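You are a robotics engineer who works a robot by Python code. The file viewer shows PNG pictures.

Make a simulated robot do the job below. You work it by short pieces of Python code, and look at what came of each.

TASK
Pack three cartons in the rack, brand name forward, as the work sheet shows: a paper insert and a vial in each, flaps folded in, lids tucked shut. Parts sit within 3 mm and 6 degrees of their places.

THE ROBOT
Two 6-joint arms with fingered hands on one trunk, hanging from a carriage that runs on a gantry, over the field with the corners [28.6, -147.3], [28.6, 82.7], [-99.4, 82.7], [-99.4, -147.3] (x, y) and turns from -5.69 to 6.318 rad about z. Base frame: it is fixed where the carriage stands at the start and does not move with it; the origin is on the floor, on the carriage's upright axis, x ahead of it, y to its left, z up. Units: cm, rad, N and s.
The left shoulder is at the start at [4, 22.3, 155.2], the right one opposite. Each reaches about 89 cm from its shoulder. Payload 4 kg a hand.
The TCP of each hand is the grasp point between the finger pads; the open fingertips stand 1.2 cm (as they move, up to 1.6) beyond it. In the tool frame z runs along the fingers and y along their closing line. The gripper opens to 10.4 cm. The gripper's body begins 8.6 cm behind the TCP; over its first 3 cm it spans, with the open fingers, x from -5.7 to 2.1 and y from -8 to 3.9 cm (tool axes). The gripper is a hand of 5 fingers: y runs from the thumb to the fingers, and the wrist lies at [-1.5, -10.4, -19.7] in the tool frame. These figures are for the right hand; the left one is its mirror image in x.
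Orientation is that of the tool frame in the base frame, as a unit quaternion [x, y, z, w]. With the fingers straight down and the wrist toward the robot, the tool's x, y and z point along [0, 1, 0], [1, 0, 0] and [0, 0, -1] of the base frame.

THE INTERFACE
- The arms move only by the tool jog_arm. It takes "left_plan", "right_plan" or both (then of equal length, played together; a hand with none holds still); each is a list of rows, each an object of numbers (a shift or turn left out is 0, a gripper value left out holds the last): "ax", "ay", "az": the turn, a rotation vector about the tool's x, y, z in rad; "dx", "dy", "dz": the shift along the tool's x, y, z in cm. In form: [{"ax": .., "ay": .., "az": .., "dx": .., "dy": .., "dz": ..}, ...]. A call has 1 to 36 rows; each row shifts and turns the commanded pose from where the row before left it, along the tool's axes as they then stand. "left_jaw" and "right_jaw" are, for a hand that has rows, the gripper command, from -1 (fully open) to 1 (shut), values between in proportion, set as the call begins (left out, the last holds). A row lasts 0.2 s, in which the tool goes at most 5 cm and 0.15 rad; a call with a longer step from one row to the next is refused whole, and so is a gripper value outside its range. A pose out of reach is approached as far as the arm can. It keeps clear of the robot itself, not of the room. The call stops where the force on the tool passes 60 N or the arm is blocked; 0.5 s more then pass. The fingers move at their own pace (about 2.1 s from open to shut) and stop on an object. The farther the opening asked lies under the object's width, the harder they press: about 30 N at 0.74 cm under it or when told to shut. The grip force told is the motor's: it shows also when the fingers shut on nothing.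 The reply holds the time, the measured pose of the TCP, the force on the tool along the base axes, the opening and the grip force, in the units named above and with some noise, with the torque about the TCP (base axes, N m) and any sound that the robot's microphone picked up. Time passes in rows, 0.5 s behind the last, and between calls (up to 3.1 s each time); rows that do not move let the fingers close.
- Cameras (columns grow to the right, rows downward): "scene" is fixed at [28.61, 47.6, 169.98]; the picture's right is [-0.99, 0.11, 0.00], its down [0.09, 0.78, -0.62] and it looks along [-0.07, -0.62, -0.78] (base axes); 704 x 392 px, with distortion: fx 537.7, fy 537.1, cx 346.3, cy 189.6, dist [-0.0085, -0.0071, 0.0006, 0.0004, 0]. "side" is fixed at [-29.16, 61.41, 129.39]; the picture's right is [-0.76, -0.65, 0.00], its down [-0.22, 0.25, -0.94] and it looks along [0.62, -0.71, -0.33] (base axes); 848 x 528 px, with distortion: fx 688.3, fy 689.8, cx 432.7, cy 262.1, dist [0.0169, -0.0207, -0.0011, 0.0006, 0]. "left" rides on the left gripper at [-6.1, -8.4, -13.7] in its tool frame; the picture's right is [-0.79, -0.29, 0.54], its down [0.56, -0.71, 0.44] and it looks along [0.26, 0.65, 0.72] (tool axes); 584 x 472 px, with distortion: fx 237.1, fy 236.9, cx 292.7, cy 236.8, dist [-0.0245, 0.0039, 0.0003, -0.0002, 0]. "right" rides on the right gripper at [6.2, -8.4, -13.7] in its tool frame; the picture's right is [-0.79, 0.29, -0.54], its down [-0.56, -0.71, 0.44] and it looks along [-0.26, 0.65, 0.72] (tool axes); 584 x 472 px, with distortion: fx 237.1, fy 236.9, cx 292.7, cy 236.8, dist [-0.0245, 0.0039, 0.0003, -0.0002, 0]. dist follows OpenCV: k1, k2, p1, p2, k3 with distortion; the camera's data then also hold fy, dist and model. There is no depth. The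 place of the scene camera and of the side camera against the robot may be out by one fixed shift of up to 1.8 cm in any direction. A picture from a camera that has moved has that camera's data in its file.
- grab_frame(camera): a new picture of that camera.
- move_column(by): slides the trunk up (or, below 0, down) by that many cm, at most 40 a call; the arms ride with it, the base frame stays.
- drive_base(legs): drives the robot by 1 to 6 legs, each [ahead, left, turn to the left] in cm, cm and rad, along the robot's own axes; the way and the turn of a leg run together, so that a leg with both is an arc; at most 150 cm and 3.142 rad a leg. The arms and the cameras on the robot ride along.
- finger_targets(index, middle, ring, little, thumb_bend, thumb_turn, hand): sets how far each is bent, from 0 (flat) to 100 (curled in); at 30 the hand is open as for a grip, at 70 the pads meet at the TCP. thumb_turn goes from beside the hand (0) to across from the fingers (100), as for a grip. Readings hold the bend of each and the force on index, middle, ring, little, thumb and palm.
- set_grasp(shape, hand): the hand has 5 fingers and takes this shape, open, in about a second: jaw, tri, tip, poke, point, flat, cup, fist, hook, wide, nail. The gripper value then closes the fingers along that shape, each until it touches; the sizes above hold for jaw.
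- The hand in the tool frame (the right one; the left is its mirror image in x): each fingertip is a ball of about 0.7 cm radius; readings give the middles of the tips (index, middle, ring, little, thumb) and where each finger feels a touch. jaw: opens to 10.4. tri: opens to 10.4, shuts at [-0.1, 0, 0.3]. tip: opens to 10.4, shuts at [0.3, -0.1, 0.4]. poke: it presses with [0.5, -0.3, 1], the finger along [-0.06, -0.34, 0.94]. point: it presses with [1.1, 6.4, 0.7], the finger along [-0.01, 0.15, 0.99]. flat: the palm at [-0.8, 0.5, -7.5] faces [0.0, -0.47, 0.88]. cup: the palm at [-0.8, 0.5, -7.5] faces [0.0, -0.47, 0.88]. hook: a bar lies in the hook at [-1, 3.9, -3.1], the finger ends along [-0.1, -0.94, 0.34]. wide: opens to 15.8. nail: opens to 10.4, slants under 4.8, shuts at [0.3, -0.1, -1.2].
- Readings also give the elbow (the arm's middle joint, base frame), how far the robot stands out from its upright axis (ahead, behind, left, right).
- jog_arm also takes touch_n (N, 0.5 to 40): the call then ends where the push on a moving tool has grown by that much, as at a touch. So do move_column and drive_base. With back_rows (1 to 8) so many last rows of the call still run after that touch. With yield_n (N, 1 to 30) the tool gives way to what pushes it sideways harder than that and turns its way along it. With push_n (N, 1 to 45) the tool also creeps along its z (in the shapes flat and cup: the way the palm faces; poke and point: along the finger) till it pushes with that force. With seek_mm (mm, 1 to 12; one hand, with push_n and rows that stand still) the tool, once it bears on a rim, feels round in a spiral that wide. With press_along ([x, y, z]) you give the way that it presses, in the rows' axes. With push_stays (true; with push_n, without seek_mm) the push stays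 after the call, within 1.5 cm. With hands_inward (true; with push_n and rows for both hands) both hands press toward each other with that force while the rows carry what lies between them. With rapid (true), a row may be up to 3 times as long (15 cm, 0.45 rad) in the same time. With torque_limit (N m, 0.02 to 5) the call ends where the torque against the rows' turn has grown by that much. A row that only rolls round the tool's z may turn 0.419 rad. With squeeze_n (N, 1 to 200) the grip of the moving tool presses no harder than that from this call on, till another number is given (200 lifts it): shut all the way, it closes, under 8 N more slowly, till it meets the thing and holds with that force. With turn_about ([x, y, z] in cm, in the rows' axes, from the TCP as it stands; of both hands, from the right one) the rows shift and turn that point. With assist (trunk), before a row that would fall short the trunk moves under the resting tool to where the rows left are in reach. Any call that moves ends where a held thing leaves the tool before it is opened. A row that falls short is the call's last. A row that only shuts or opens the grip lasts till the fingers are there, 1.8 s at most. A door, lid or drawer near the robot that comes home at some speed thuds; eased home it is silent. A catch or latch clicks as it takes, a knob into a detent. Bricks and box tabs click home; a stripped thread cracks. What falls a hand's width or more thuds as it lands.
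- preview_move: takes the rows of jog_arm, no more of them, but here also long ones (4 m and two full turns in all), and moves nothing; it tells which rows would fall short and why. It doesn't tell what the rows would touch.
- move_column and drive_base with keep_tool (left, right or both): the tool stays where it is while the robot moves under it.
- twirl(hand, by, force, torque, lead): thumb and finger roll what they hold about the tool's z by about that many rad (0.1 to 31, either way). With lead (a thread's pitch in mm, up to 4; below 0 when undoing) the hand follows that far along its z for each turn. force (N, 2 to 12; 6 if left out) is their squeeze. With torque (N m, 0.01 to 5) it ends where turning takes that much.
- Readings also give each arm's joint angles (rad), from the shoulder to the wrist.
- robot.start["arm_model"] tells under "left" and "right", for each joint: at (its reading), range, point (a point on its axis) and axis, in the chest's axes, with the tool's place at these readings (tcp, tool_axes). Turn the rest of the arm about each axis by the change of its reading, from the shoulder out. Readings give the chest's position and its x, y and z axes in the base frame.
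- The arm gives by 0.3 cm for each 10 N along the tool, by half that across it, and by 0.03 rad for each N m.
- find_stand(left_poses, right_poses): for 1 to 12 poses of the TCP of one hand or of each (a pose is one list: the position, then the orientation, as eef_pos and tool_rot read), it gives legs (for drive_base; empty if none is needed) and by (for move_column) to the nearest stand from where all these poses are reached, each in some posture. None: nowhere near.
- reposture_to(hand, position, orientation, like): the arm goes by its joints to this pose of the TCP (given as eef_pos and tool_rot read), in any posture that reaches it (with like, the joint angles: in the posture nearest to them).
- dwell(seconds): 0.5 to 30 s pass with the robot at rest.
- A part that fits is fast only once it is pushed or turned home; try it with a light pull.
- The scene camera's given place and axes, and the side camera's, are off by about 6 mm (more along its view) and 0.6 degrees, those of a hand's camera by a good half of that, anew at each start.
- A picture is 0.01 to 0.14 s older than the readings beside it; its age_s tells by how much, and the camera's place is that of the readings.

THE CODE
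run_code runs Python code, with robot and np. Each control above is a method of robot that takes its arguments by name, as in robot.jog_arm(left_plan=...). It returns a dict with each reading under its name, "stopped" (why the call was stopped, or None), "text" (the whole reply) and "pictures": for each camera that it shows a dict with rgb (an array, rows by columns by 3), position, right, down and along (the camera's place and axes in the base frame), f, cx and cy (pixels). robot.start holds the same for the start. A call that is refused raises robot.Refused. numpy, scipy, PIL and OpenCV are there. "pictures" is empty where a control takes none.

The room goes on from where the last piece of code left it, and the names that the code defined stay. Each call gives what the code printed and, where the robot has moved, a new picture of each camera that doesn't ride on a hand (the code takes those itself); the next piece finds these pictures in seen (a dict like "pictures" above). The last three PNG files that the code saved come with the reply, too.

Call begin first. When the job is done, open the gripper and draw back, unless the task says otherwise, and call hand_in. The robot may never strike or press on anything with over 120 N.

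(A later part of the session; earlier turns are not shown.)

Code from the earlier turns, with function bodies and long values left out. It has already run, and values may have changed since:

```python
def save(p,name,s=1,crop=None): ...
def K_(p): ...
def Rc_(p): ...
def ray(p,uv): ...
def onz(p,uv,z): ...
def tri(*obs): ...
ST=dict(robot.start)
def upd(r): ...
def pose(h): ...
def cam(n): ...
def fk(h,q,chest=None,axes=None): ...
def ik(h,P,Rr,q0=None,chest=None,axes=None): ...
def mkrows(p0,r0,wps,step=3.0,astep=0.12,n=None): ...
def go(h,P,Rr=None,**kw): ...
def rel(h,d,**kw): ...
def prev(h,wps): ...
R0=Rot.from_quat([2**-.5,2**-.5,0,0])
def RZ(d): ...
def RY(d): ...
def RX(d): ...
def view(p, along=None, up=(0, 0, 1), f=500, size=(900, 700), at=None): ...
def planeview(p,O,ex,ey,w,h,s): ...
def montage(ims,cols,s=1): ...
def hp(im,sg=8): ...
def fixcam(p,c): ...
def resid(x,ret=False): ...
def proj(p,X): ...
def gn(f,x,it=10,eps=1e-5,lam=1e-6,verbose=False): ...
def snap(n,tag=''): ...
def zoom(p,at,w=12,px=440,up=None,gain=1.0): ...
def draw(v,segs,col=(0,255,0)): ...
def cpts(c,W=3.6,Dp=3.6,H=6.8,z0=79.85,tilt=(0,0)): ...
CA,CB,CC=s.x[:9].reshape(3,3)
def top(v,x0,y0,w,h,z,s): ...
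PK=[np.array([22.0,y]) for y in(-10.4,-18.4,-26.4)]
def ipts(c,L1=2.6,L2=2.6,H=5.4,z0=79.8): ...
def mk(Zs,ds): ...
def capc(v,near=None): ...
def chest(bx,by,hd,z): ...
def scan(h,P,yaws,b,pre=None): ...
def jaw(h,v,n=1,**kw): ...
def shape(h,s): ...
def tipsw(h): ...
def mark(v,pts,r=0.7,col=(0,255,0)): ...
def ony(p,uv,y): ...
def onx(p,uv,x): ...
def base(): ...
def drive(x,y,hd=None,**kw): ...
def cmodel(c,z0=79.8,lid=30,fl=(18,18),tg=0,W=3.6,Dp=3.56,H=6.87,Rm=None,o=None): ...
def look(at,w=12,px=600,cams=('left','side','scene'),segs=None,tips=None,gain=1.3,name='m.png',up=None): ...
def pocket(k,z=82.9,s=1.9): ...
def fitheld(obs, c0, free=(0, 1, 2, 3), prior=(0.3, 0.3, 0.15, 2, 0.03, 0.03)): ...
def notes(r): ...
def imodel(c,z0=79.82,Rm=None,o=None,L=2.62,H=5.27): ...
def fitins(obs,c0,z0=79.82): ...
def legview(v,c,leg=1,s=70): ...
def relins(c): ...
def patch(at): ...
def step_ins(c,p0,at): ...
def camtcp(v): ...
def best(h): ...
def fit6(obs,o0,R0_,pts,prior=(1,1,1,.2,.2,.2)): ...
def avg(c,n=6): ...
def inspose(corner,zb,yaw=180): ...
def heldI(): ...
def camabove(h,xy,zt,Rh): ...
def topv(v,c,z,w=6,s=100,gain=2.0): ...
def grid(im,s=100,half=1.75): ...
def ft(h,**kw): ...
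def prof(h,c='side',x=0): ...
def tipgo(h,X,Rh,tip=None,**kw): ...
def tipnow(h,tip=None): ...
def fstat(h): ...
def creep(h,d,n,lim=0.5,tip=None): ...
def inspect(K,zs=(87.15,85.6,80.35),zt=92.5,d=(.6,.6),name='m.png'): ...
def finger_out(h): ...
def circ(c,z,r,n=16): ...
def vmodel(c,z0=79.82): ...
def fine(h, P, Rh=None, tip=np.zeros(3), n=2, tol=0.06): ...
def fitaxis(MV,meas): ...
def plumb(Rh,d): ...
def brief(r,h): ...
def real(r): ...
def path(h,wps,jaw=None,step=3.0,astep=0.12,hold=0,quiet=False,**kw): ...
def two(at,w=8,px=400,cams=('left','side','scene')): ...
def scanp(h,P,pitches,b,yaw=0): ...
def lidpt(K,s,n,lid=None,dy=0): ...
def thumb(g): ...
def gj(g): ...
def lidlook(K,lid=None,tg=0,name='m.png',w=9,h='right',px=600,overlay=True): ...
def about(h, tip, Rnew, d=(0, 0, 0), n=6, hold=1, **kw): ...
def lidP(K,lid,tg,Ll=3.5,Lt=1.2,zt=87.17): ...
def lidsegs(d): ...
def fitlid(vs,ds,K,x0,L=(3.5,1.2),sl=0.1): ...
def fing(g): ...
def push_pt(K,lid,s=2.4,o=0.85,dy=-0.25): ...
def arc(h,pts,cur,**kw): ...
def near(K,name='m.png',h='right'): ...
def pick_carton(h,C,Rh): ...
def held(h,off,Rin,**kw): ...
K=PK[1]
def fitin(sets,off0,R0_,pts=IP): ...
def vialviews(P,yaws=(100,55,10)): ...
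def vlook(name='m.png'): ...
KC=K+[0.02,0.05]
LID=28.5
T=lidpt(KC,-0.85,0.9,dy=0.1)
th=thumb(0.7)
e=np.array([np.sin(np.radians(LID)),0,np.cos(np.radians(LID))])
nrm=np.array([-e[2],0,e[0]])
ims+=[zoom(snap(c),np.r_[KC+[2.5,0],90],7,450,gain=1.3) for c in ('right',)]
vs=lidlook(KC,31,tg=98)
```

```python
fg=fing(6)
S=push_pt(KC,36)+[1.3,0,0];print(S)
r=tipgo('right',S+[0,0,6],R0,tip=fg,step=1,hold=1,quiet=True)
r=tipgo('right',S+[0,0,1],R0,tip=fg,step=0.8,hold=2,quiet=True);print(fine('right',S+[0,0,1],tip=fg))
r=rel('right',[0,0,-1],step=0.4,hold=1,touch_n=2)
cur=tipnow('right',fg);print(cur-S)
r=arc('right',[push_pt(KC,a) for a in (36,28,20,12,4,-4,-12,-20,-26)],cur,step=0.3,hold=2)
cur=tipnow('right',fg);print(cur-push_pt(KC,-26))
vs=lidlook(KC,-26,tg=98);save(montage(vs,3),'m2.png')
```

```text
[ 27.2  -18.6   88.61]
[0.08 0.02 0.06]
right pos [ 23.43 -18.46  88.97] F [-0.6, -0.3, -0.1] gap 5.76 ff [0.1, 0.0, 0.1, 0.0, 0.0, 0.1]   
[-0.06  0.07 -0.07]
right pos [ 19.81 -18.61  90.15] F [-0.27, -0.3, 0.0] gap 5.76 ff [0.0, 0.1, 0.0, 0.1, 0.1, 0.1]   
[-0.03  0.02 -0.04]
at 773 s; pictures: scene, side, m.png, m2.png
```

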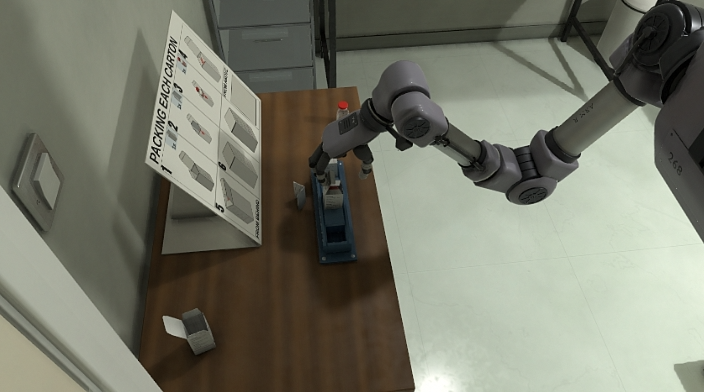

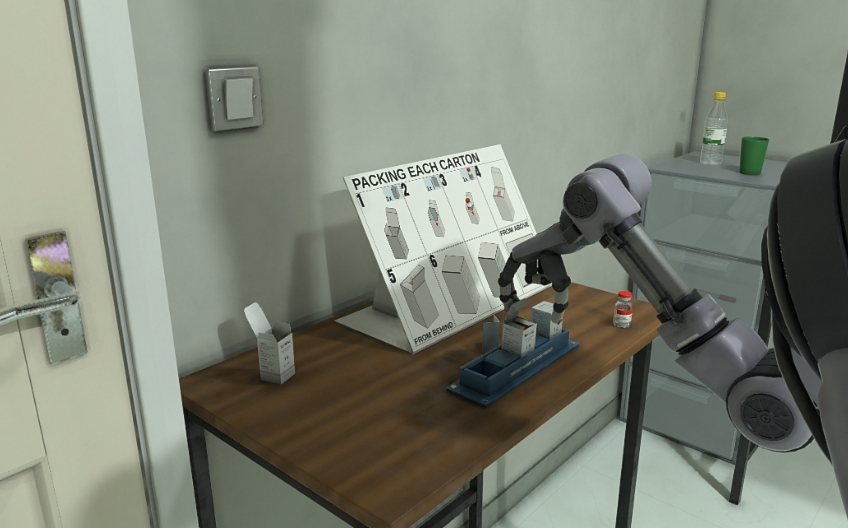

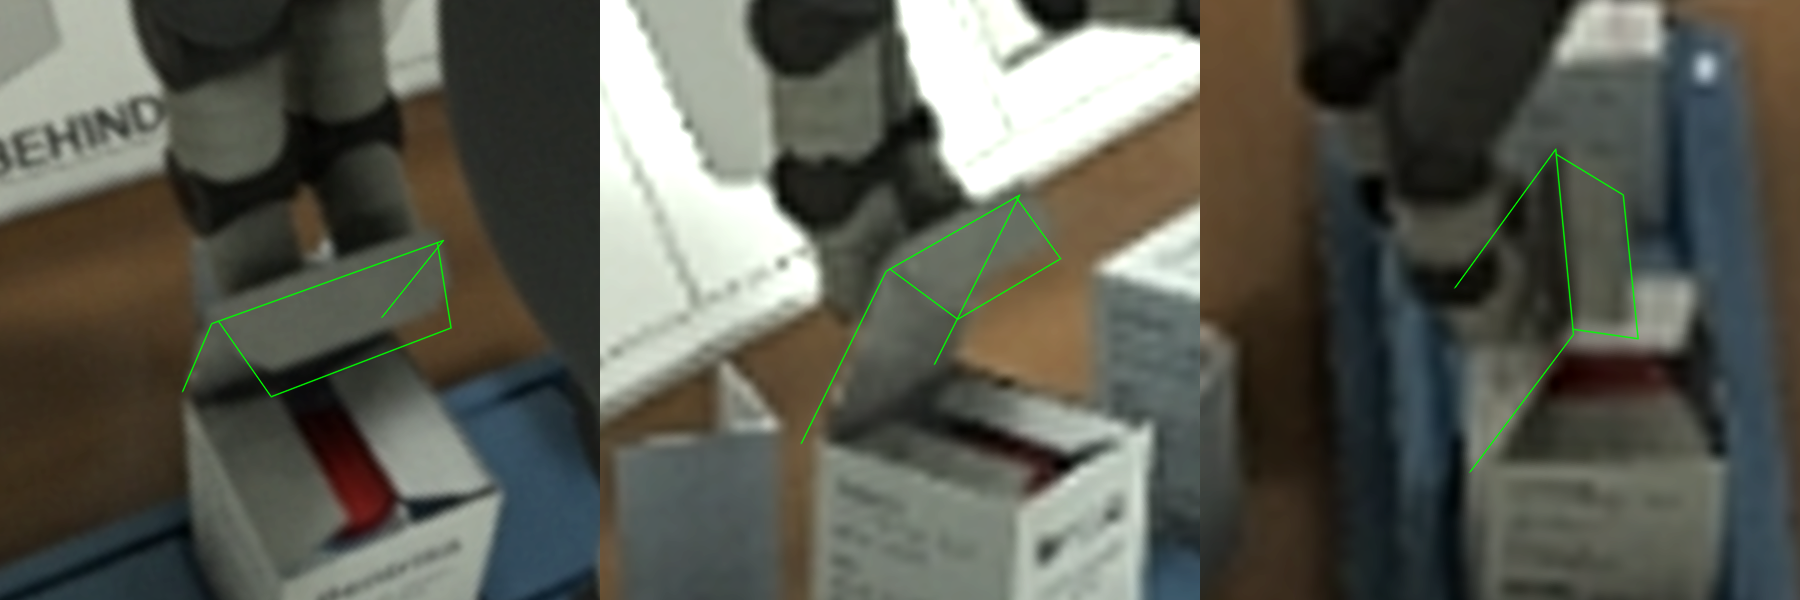

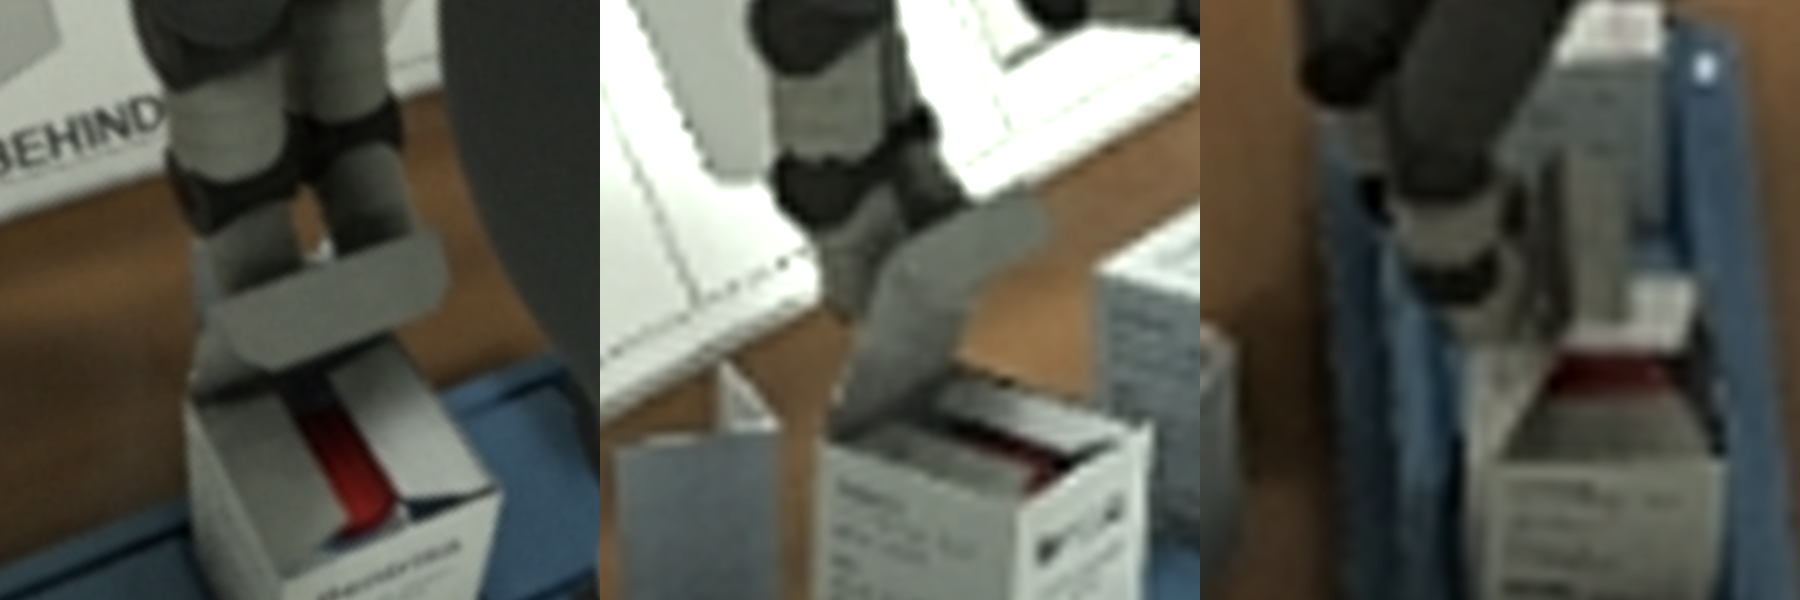

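```python
K2=KC+[-0.25,0]
r=arc('right',[push_pt(K2,a) for a in (-30,-36,-42,-48,-54,-60)],cur,step=0.25,hold=2)
cur=tipnow('right',fg);print(cur-push_pt(K2,-60))
vs=near(K2)
```

```text
right pos [ 18.16 -18.52  89.81] F [-0.35, 0.19, 0.23] gap 5.76 ff [0.0, 0.0, 0.0, 0.0, 0.1, 0.0]   
[-0.04  0.08  0.18]
at 776 s; pictures: scene, side, m.png
```

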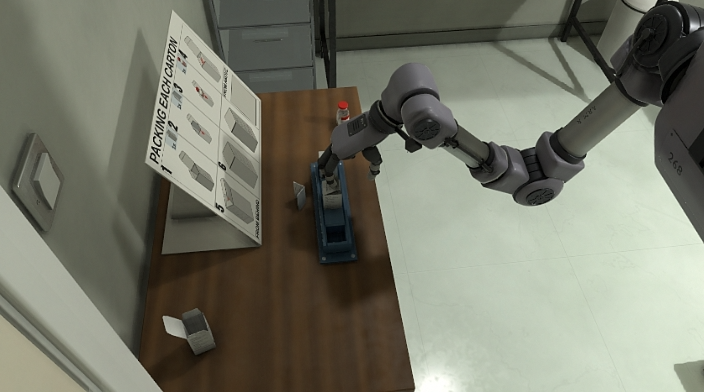

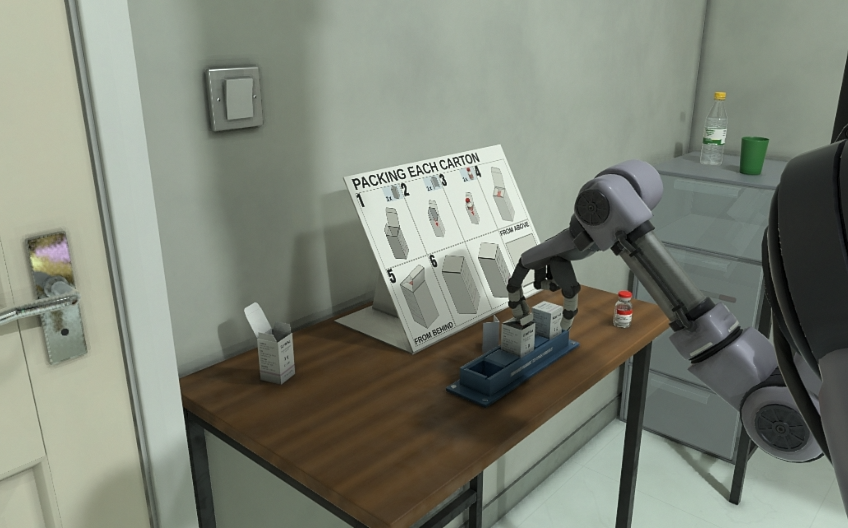

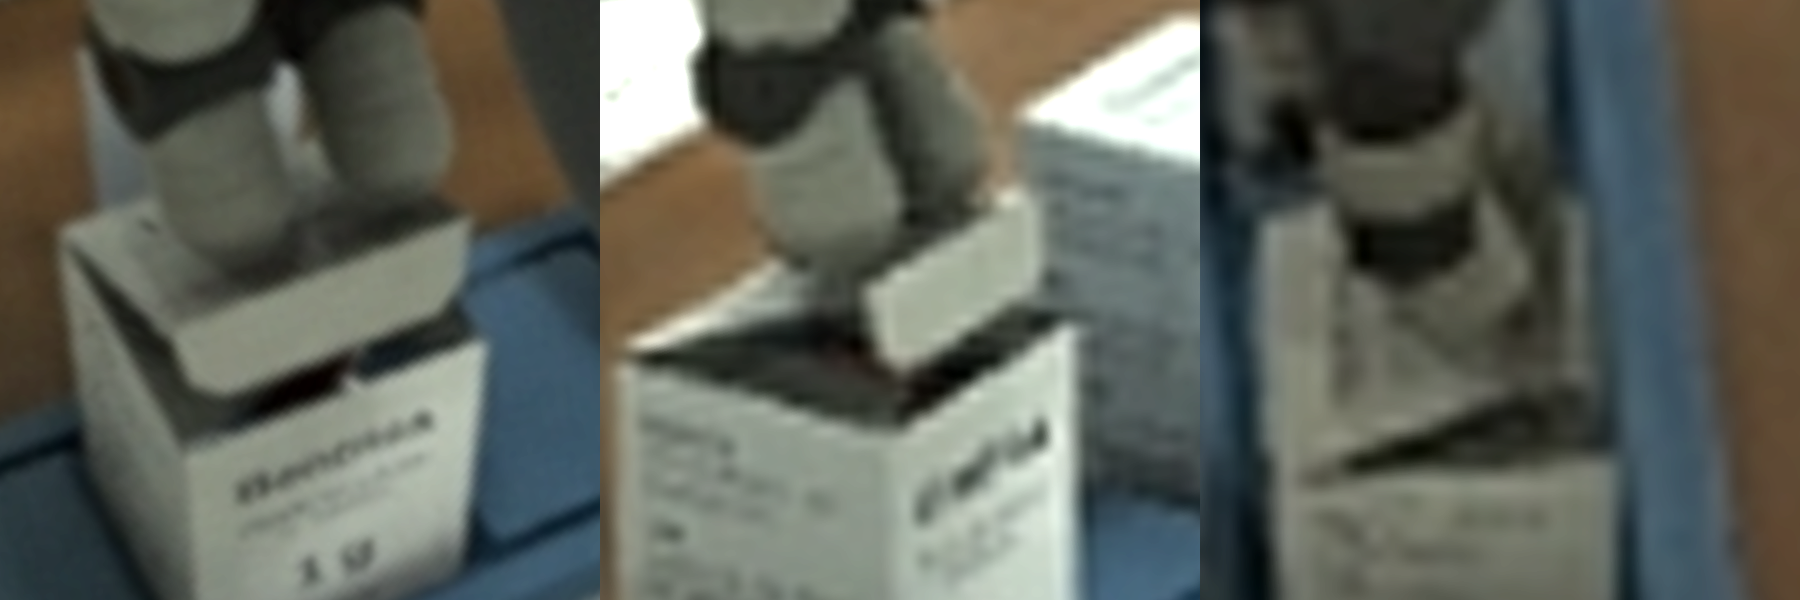

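```python
ims=[];ims2=[]
c0=push_pt(K2,-60)
for a in (-65,-70,-74,-78):
    r=rel('right',push_pt(K2,a)-c0,step=0.1,hold=1,quiet=True);c0=push_pt(K2,a)
    print(a,tipnow('right',fg)-c0,ST['right_finger forces'],[l for l in notes(r) if 'mean' not in l])
    ims.append(zoom(snap('right'),np.r_[K2+[-.5,0],87.8],6,450,gain=1.5));ims2.append(zoom(snap('side'),np.r_[K2+[-.5,0],87.8],6,450,gain=1.2))
    if fstat('right')>0.8: break
save(montage(ims+ims2,len(ims)),'m.png')
```

```text
-65 [ 0.03 -0.07  0.05] [0.1, 0.0, 0.0, 0.1, 0.1, 0.1] []
-70 [0.01 0.05 0.15] [0.1, 0.0, 0.0, 0.1, 0.2, 0.0] []
-74 [0.12 0.06 0.22] [0.1, 0.0, 0.0, 0.0, 0.1, 0.0] []
-78 [ 0.11 -0.    0.1 ] [0.1, 0.0, 0.0, 0.1, 0.0, 0.0] []
at 779 s; pictures: scene, side, m.png
```

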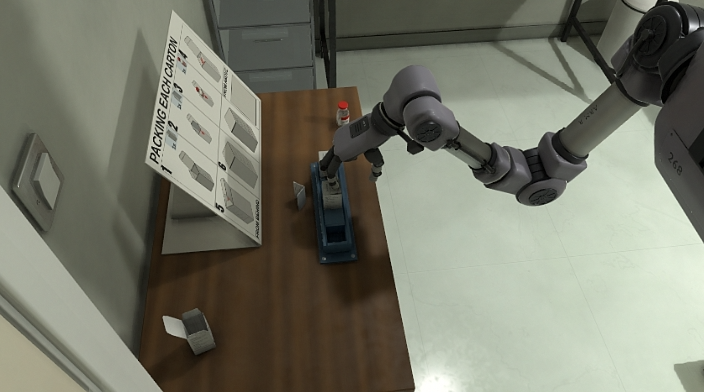

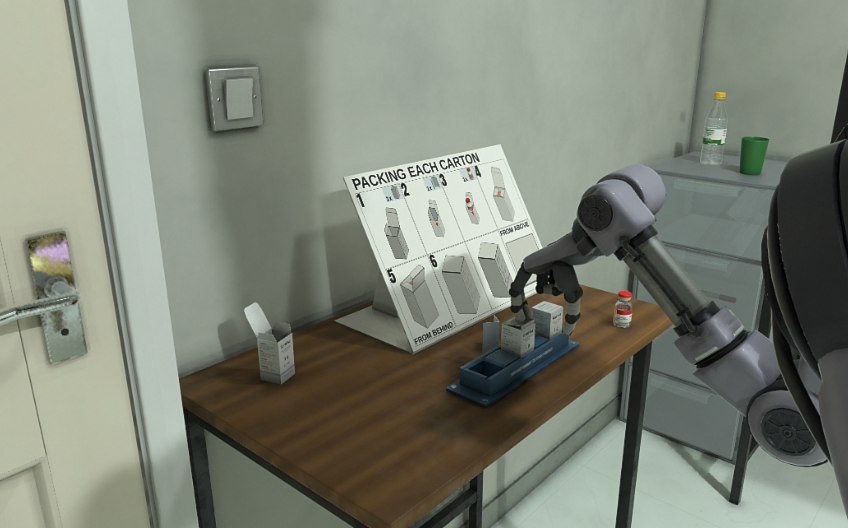

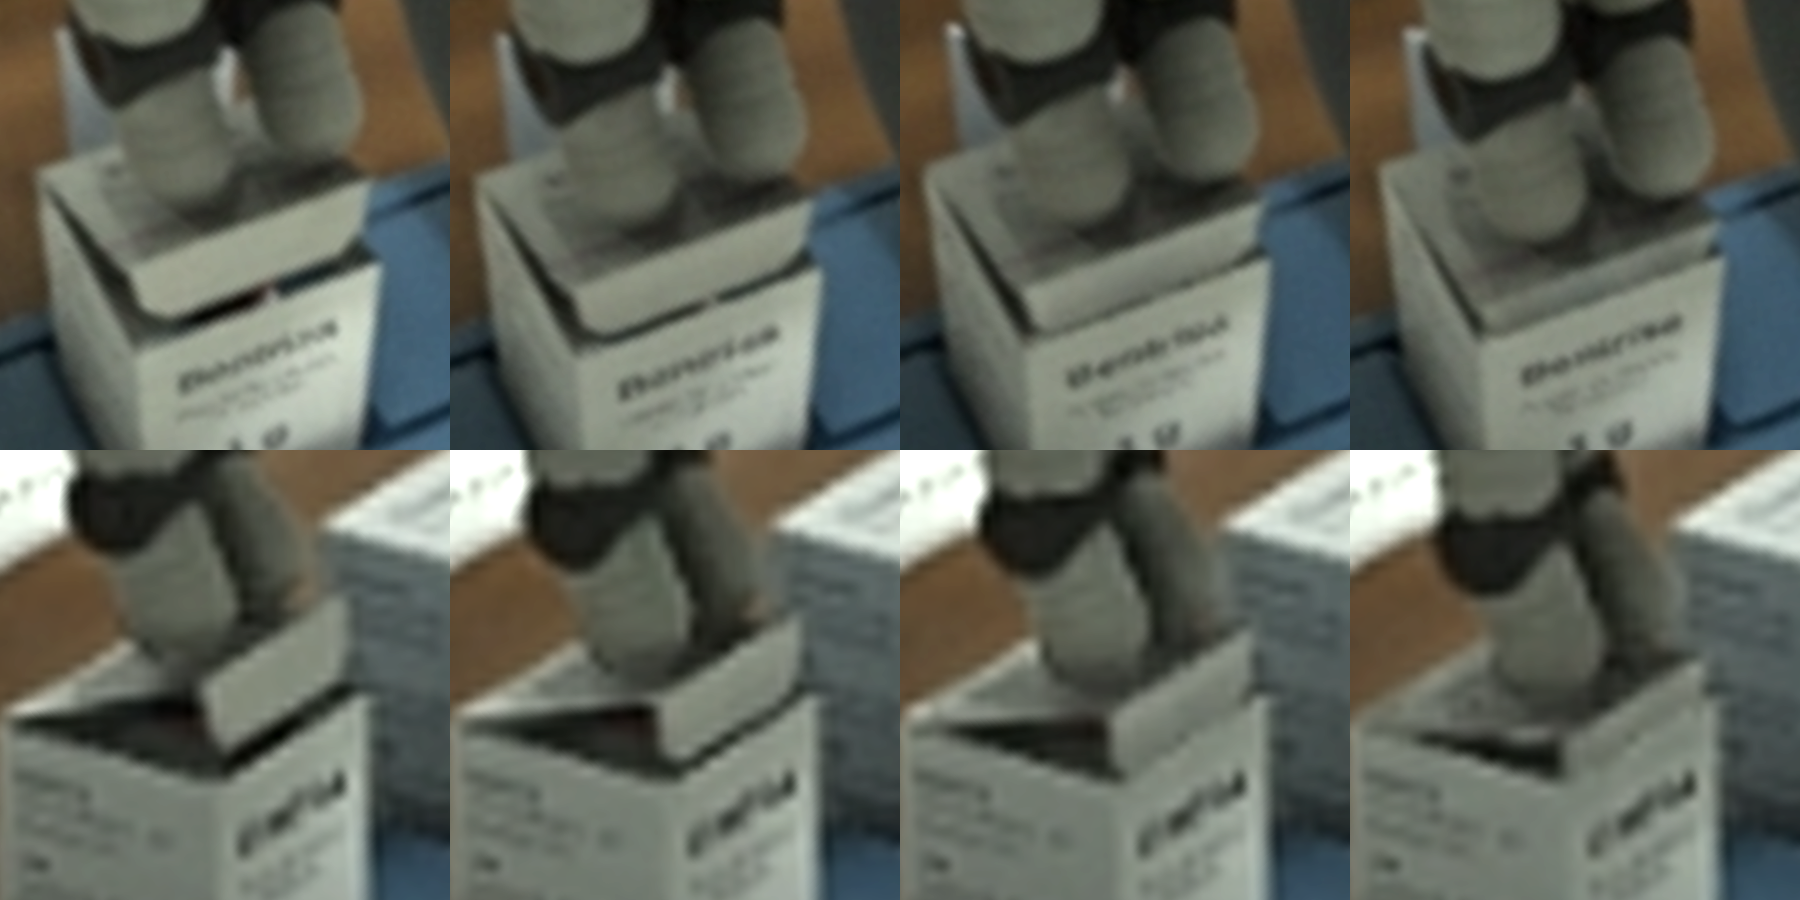

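```python
for i in range(9):
    r=rel('right',[0,0,-0.11],step=0.11,hold=1,quiet=True)
    f=sum(ST['right_finger forces'][:2]);print(tipnow('right',fg)-np.r_[KC,0],ST['right_finger forces'],ST['right_ft_force'],[l for l in notes(r) if 'mean' not in l and 'touch' not in l])
    if f>4: break
Za=[zoom(snap(c),np.r_[KC,87.3],6.5,600,gain=1.4) for c in ('right','side','scene')]
r=rel('right',[0,0,1],step=0.3,hold=0,quiet=True)
r=rel('right',[0,0,4],step=1,hold=2,quiet=True)
Zb=[zoom(snap(c),np.r_[KC,87.3],6.5,600,gain=1.15) for c in ('right','side','scene')]
save(montage(Za+Zb,3),'m.png')
```

```text
[-0.6  -0.27 88.53] [0.0, 0.1, 0.1, 0.0, 0.0, 0.0] [-0.2, 0.6, 0.7] []
[-0.58 -0.32 88.39] [0.0, 0.0, 0.1, 0.0, 0.0, 0.0] [0.0, 0.9, 0.3] []
[-0.56 -0.25 88.27] [0.1, 0.0, 0.0, 0.1, 0.0, 0.1] [-0.4, -0.8, -0.1] []
right pos [ 17.63 -18.57  88.61] F [0.0, -0.6, 0.2] gap 5.78 ff [0.0, 0.4, 0.0, 0.0, 0.0, 0.0]   
   > heard: thud
[-0.71 -0.27 88.16] [0.0, 0.4, 0.0, 0.0, 0.0, 0.0] [0.0, -0.6, 0.2] ['heard: thud']
[-0.6  -0.25 88.07] [0.0, 2.0, 0.0, 0.1, 0.1, 0.1] [0.1, 0.2, 2.1] []
[-0.5  -0.31 88.11] [0.0, 4.5, 0.0, 0.1, 0.0, 0.0] [0.1, 0.8, 5.7] []
at 785 s; pictures: scene, side, m.png
```

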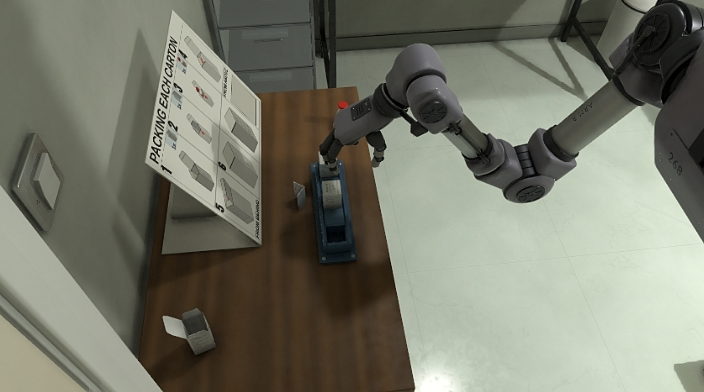

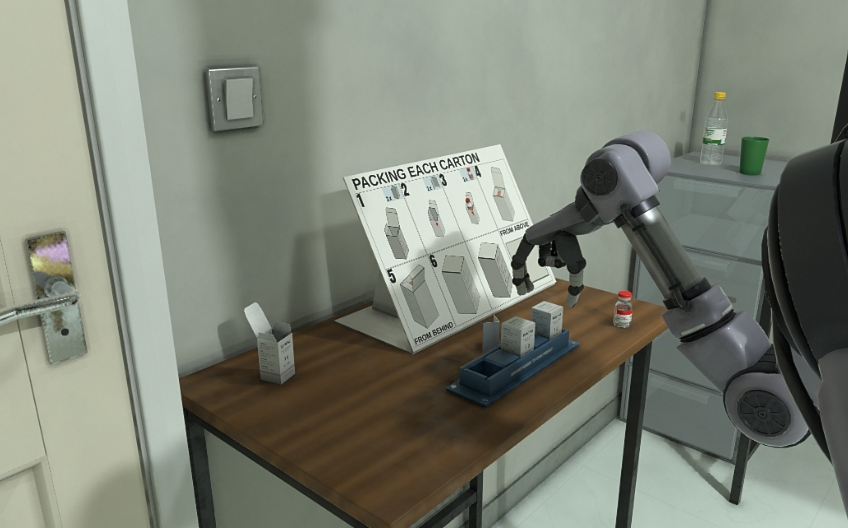

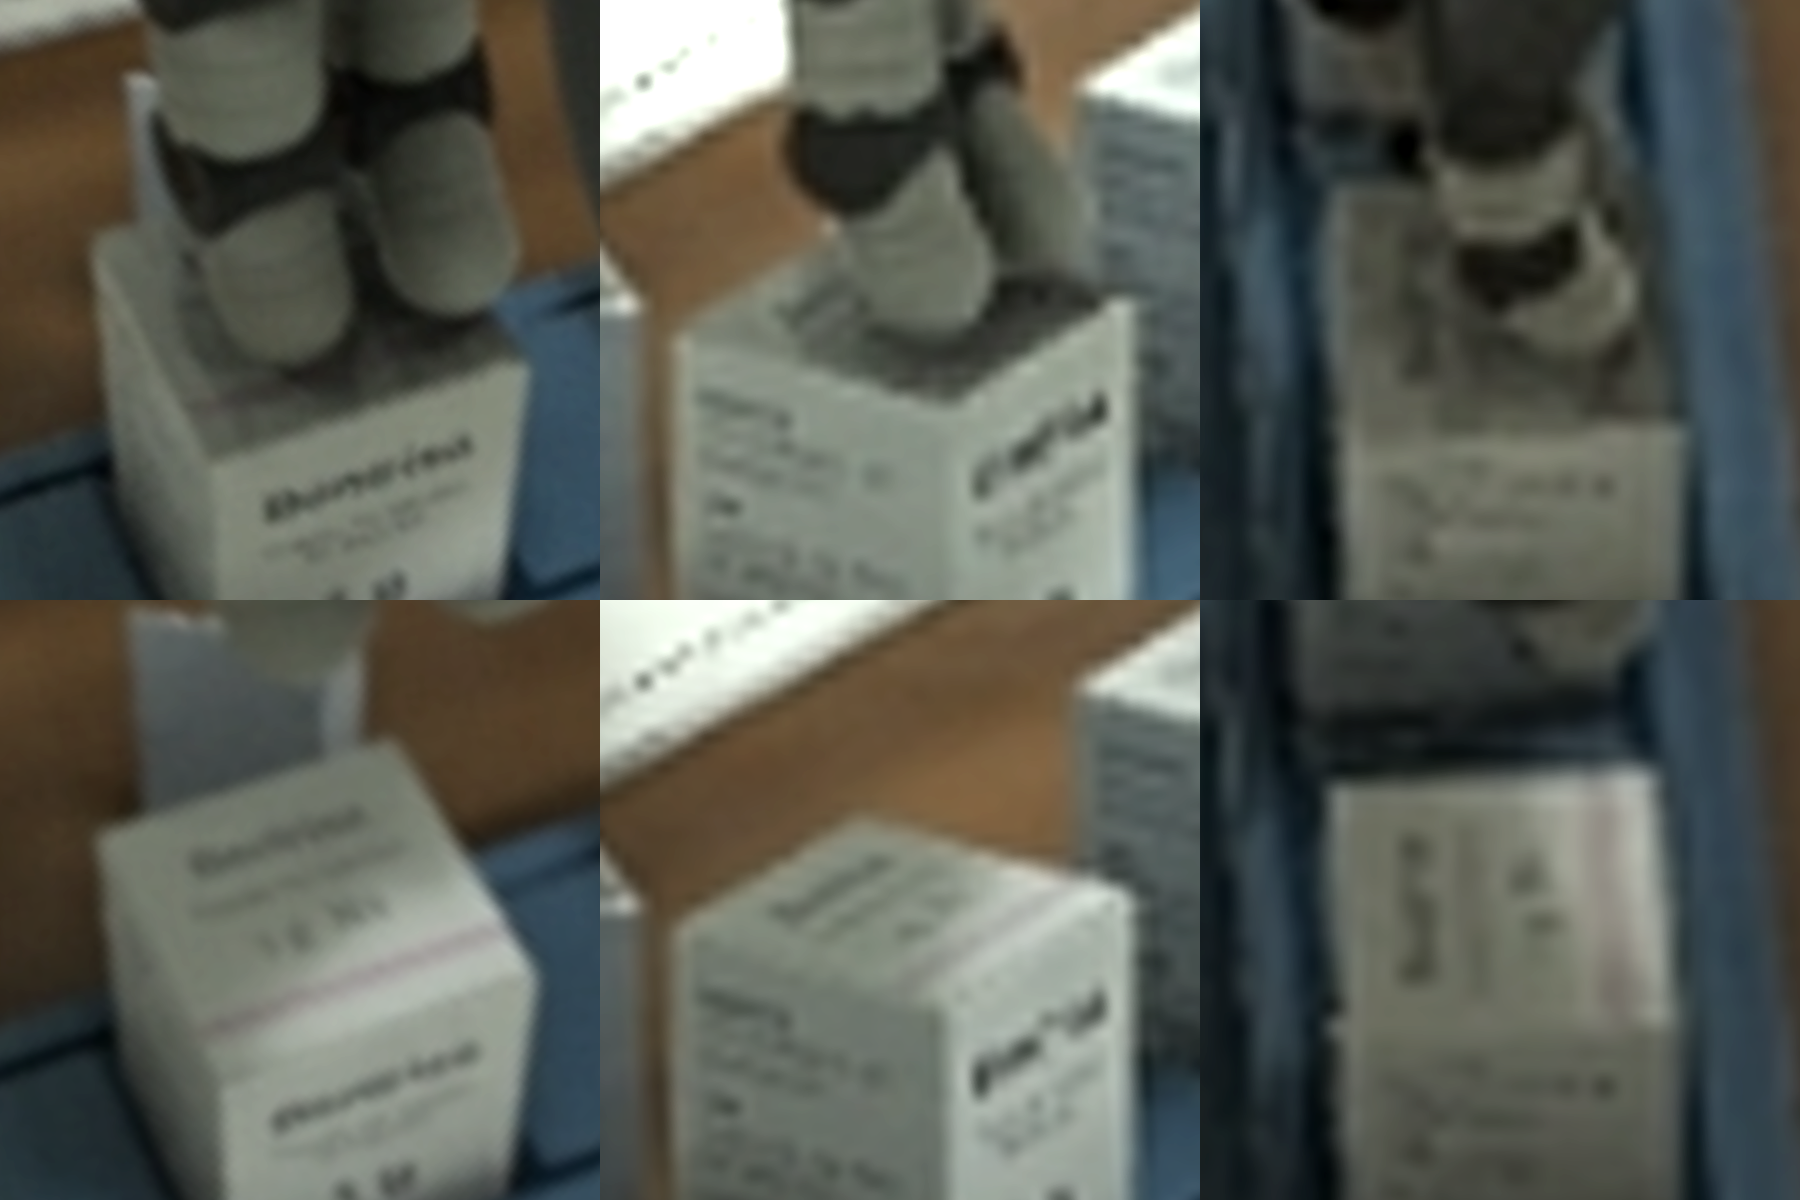

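```python
r=rel('right',[-4,0,3],step=1.5,hold=0,quiet=True)
r=upd(robot.move_column(by=137.7-ST['chest position'][2]));print(ST['chest position'],pose('left')[0],pose('right')[0],r['stopped'])
print([ (k,v) for k,v in ST.items() if 'stands' in k or 'out' in k and 'reach' not in k])
print(CC)
for b in [(0,44,0,137.7),(-3,42,0,137.7),(0,40,0,137.7),(3,44,0,137.7)]:
    print(b);scan('right',np.r_[CC[:2],85.55],[0,-36,-72],b)
```

```text
[-32.95, 10.02, 137.41] [ 0.26 40.23 92.51] [ 13.83 -18.5  111.9 ] None
[('stands out', [53.6, 14.8, 36.4, 34.8]), ("right joints allow a turn about the tool's z of", [0.524, -1.396]), ("left joints allow a turn about the tool's z of", [1.92, -0.698])]
[47.14  7.52 18.17]
(0, 44, 0, 137.7)
-72 [ 0.13 -0.01  0.    1.46 -0.63 -1.4   1.31] 0.0 [ 11.61  22.01 104.  ]
-36 [-0.    0.1   0.    1.65 -0.3  -1.14  0.71] 0.0 [  6.92  18.24 103.45]
0 [-0.05  0.3   0.    1.73  0.26 -1.03  0.06] 0.0 [  5.4   11.67 104.67]
(-3, 42, 0, 137.7)
-72 [ 0.22 -0.05  0.    1.34 -0.68 -1.39  1.33] 0.0 [ 11.54  21.52 104.85]
-36 [ 0.09  0.04  0.    1.55 -0.36 -1.13  0.71] 0.0 [  6.96  18.33 103.7 ]
0 [ 0.05  0.21  0.    1.65  0.2  -1.05  0.02] 0.0 [  5.58  12.38 104.25]
(0, 40, 0, 137.7)
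-72 [ 0.13 -0.11  0.    1.45 -0.73 -1.4   1.32] 0.0 [ 11.55  21.35 104.19]
-36 [-0.   -0.01  0.    1.66 -0.41 -1.14  0.7 ] 0.0 [  6.99  18.19 103.29]
0 [-0.04  0.17  0.    1.76  0.15 -1.07  0.04] 0.0 [  5.52  11.77 103.7 ]
(3, 44, 0, 137.7)
-72 [ 0.05 -0.01  0.    1.56 -0.63 -1.42  1.29] 0.0 [ 11.64  22.05 103.47]
-36 [-0.09  0.11  0.    1.74 -0.3  -1.14  0.72] 0.0 [  6.87  17.92 103.36]
0 [-0.15  0.32  0.    1.82  0.27 -1.02  0.09] 0.0 [  5.24  10.75 104.98]
at 789 s; pictures: scene, side
```

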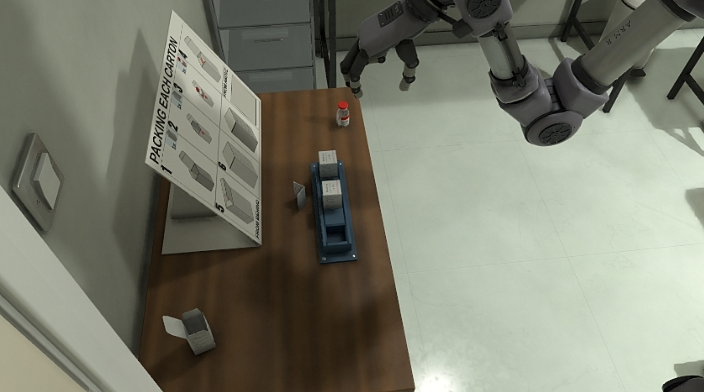

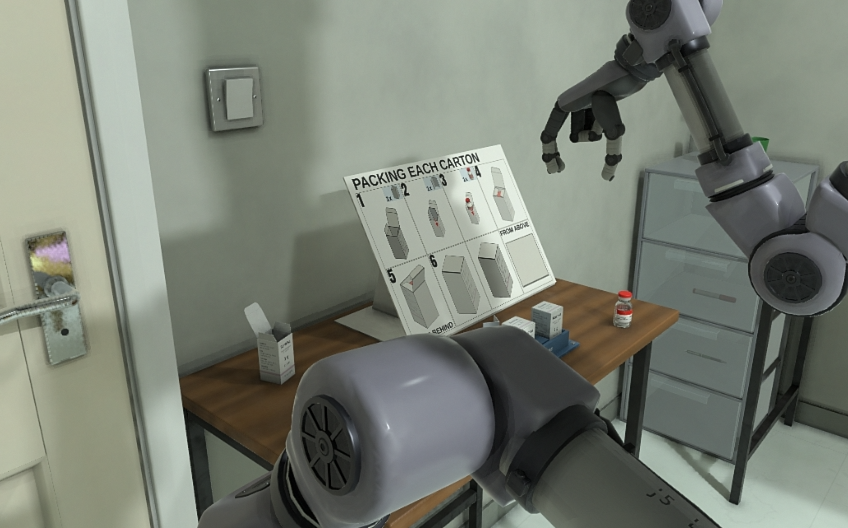

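```python
bx,by,hd=base()
r=go('right',np.array([bx+40,by-34,104]),RZ(-40)*R0,step=2.5,astep=0.12,hold=1,jaw=0.0)
r=drive(0,42,0)
RC=RZ(CC[2]-90)*R0
r=path('right',[(np.r_[CC[:2]-[4,0],100],RC),(np.r_[CC[:2],96],RC)],step=1.5,astep=0.1,hold=2)
vs=look(np.r_[CC[:2],85],11,600,cams=('right','side','scene'),segs=cmodel(CC));save(montage(vs,3),'m2.png')
```

```text
right pos [  6.96 -24.09 104.08] F [-0.2, -0.1, -0.8] gap 5.18 ff [0.1, 0.1, 0.0, 0.0, 0.0, 0.0]   
base [-1.1  41.69  0.19] None []
right pos [47.17  7.37 95.98] F [-0.06, -0.07, -0.28] gap 5.19 ff [0.0, 0.0, 0.1, 0.0, 0.1, 0.0]
at 796 s; pictures: scene, side, m.png, m2.png
```

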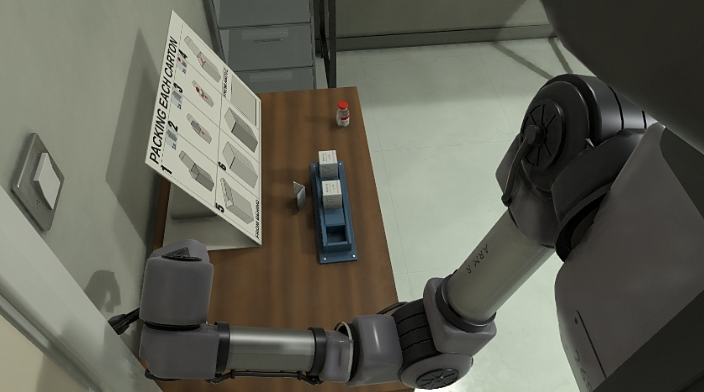

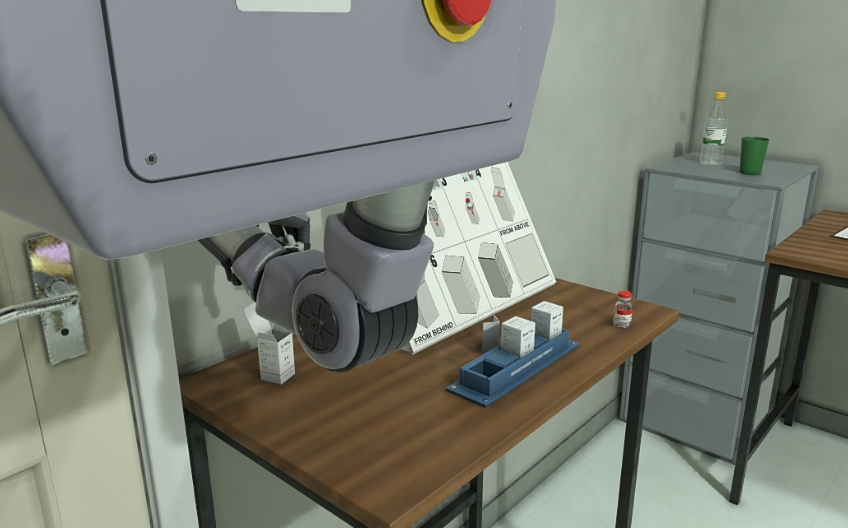

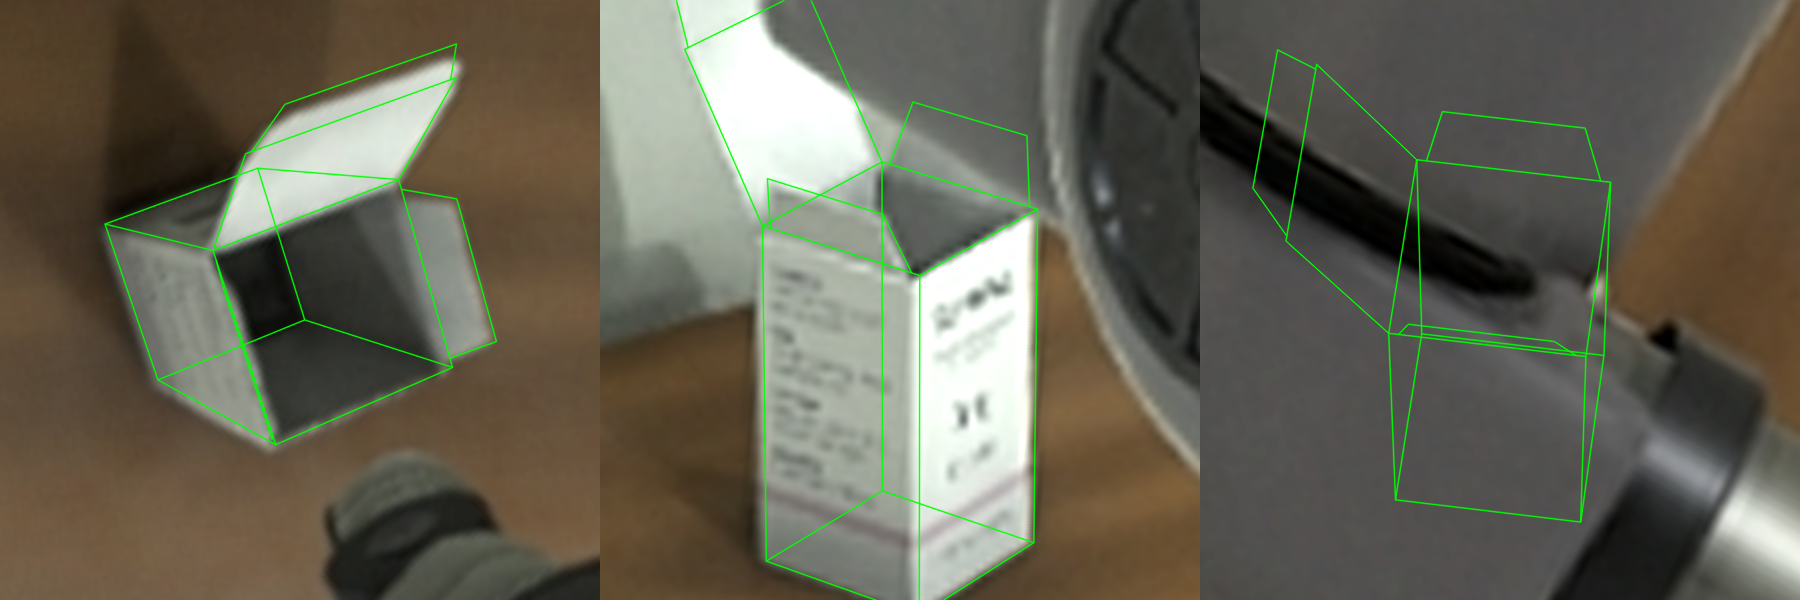

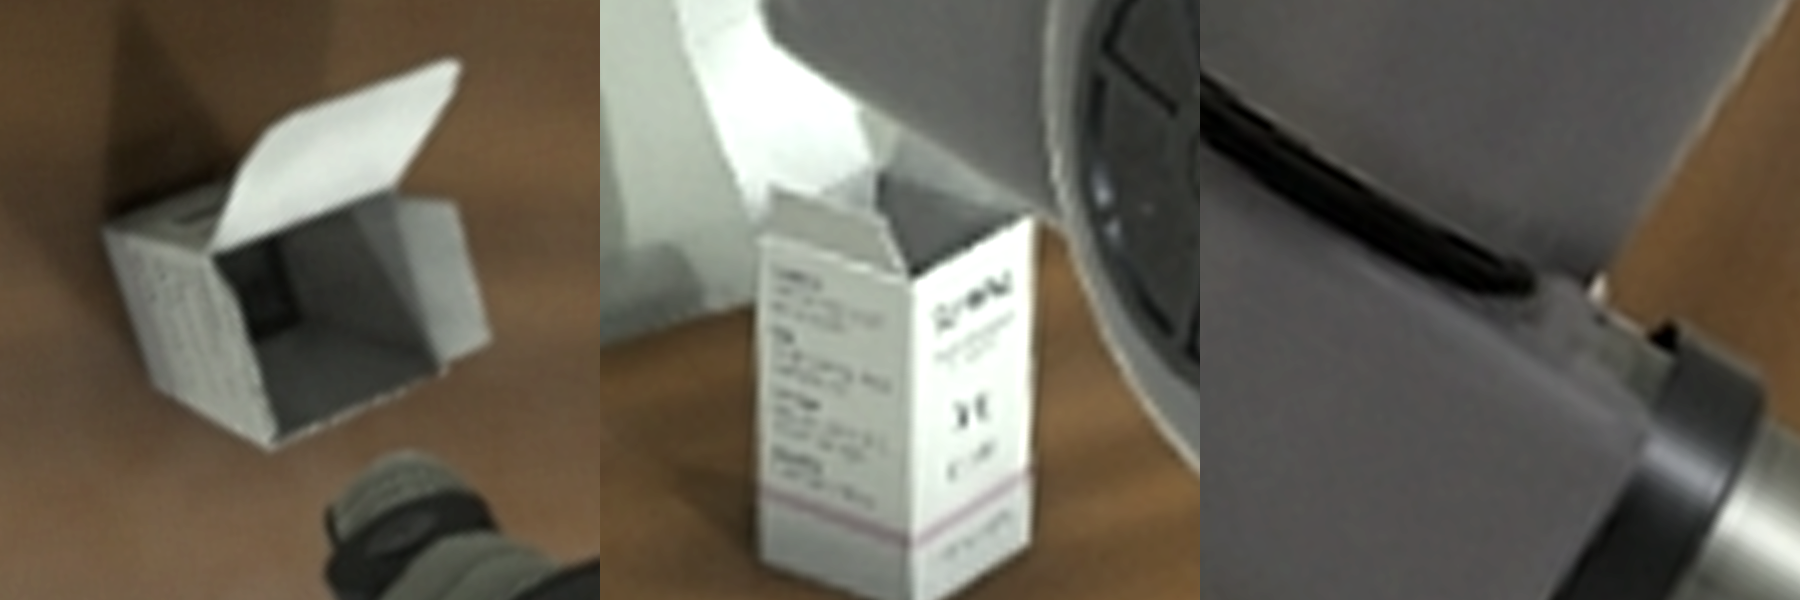

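```python
C3=CC+[-0.04,0.1,0]
offC,RinC=pick_carton('right',C3,RC)
p,q=best('right')
vs=look(p+[0,0,-2],12,600,cams=('right','side'),segs=held('right',offC,RinC))
```

```text
[ 0.03 -0.23  0.01]
right pos [47.11  7.66 85.55] F [0.1, 0.9, 0.8] gap 5.19 ff [0.0, 0.0, 0.1, 0.0, 0.1, 0.0]   
[-0.02 -0.08 -0.04]
4.52 [0.0, 0.0, 0.0, 0.0, 0.1, 0.1]
right pos [47.12  7.65 85.57] F [0.04, 0.0, 0.16] gap 3.19 ff [1.4, 2.3, 0.0, 0.0, 3.7, 0.0]   [[0.84, 1.62, 0.4], [-0.95, 1.77, 0.4], None, None, [-0.04, -1.93, 0.33]]
[-0.07  0.08  5.81] [179.74  -0.25  -0.06]
right pos [47.13  7.43 88.65] F [-0.34, 0.38, 0.36] gap 3.19 ff [1.3, 2.3, 0.0, 0.1, 3.8, 0.0]   [[0.8, 1.74, 0.38], [-1.02, 1.67, 0.4], None, None, [0.05, -1.95, 0.29]]
at 805 s; pictures: scene, side, m.png
```

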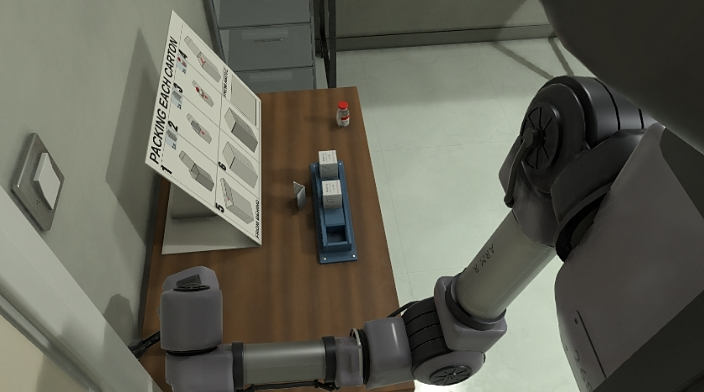

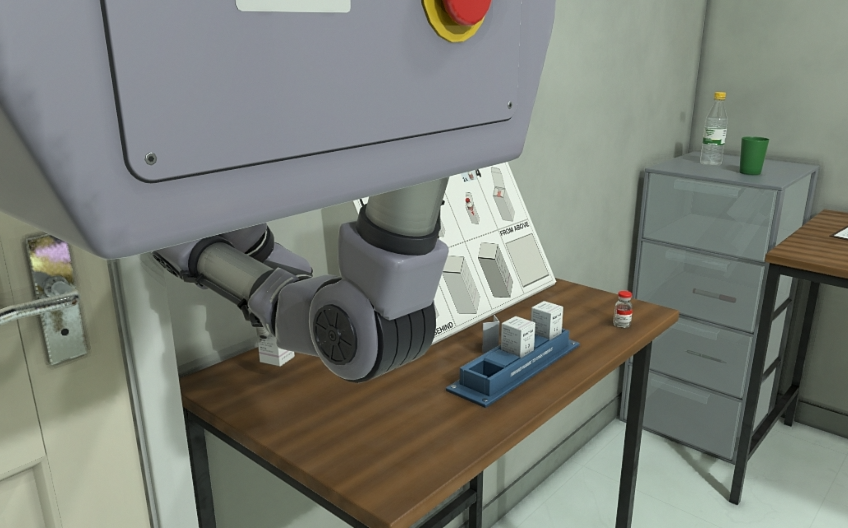

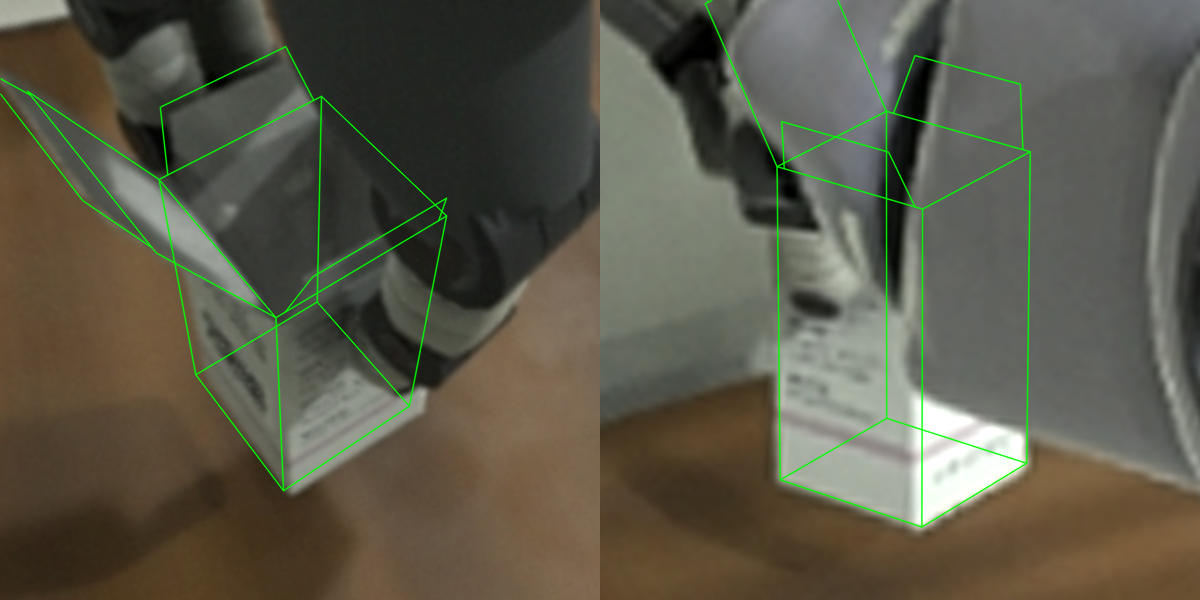

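```python
K=PK[0]
r=path('right',[(np.array([46,7,93]),None),(np.array([41,5,98]),None)],step=1.5,hold=1,quiet=True)
r=drive(-20,27.5,0)
print(pose('right')[0],pose('left')[0])
Rh=RinC.inv();PT=np.r_[K,80.27]-Rh.apply(offC)+[0.1,0,0];print(PT)
prev('right',[(np.r_[PT[:2],98],Rh),(np.r_[PT[:2],91],Rh),(PT,Rh)])
r=path('right',[(np.r_[PT[:2],97],Rh),(np.r_[PT[:2],92],Rh)],step=1.5,astep=0.1,hold=2,quiet=True)
print(fine('right',np.r_[PT[:2],92]))
r=rel('right',[0,0,-2.8],step=0.7,hold=2)
p,q=best('right');print(p,(q*RinC).as_euler('ZYX',degrees=True))
vs=look(np.r_[K,84.5],8,800,cams=('right','side'),segs=held('right',offC,RinC)+pocket(0),gain=1.15)
save(montage(vs,2),'m2.png')
```

```text
base [-20.42  27.45   0.09] None ['right_touch: [[0.82, 1.72, 0.46], [-1.03, 1.65, 0.36], -, -, [-0.05, -1.91, 0.32]]']
[21.5  -9.18 98.03] [12.7  57.65 92.52]
[ 22.15 -10.34  86.08]
every row is in reach
right fingertips at the last pose, as now bent (base frame): [[22.9, -12.6, 85.6], [21.1, -12.5, 85.6], [19.4, -9.7, 92.2], [17.9, -9.4, 92.7], [22.1, -7.8, 85.7]]
[ 0.13 -0.09  0.14]
right pos [ 22.15 -10.44  89.33] F [-0.02, 0.13, -0.22] gap 3.24 ff [1.7, 1.5, 0.1, 0.0, 3.2, 0.1]   [[0.79, 1.73, 0.42], [-1.0, 1.71, 0.49], None, None, [0.02, -1.92, 0.29]]
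[ 22.27 -10.44  89.32] [-0.18  0.04  0.3 ]
at 814 s; pictures: scene, side, m.png, m2.png
```

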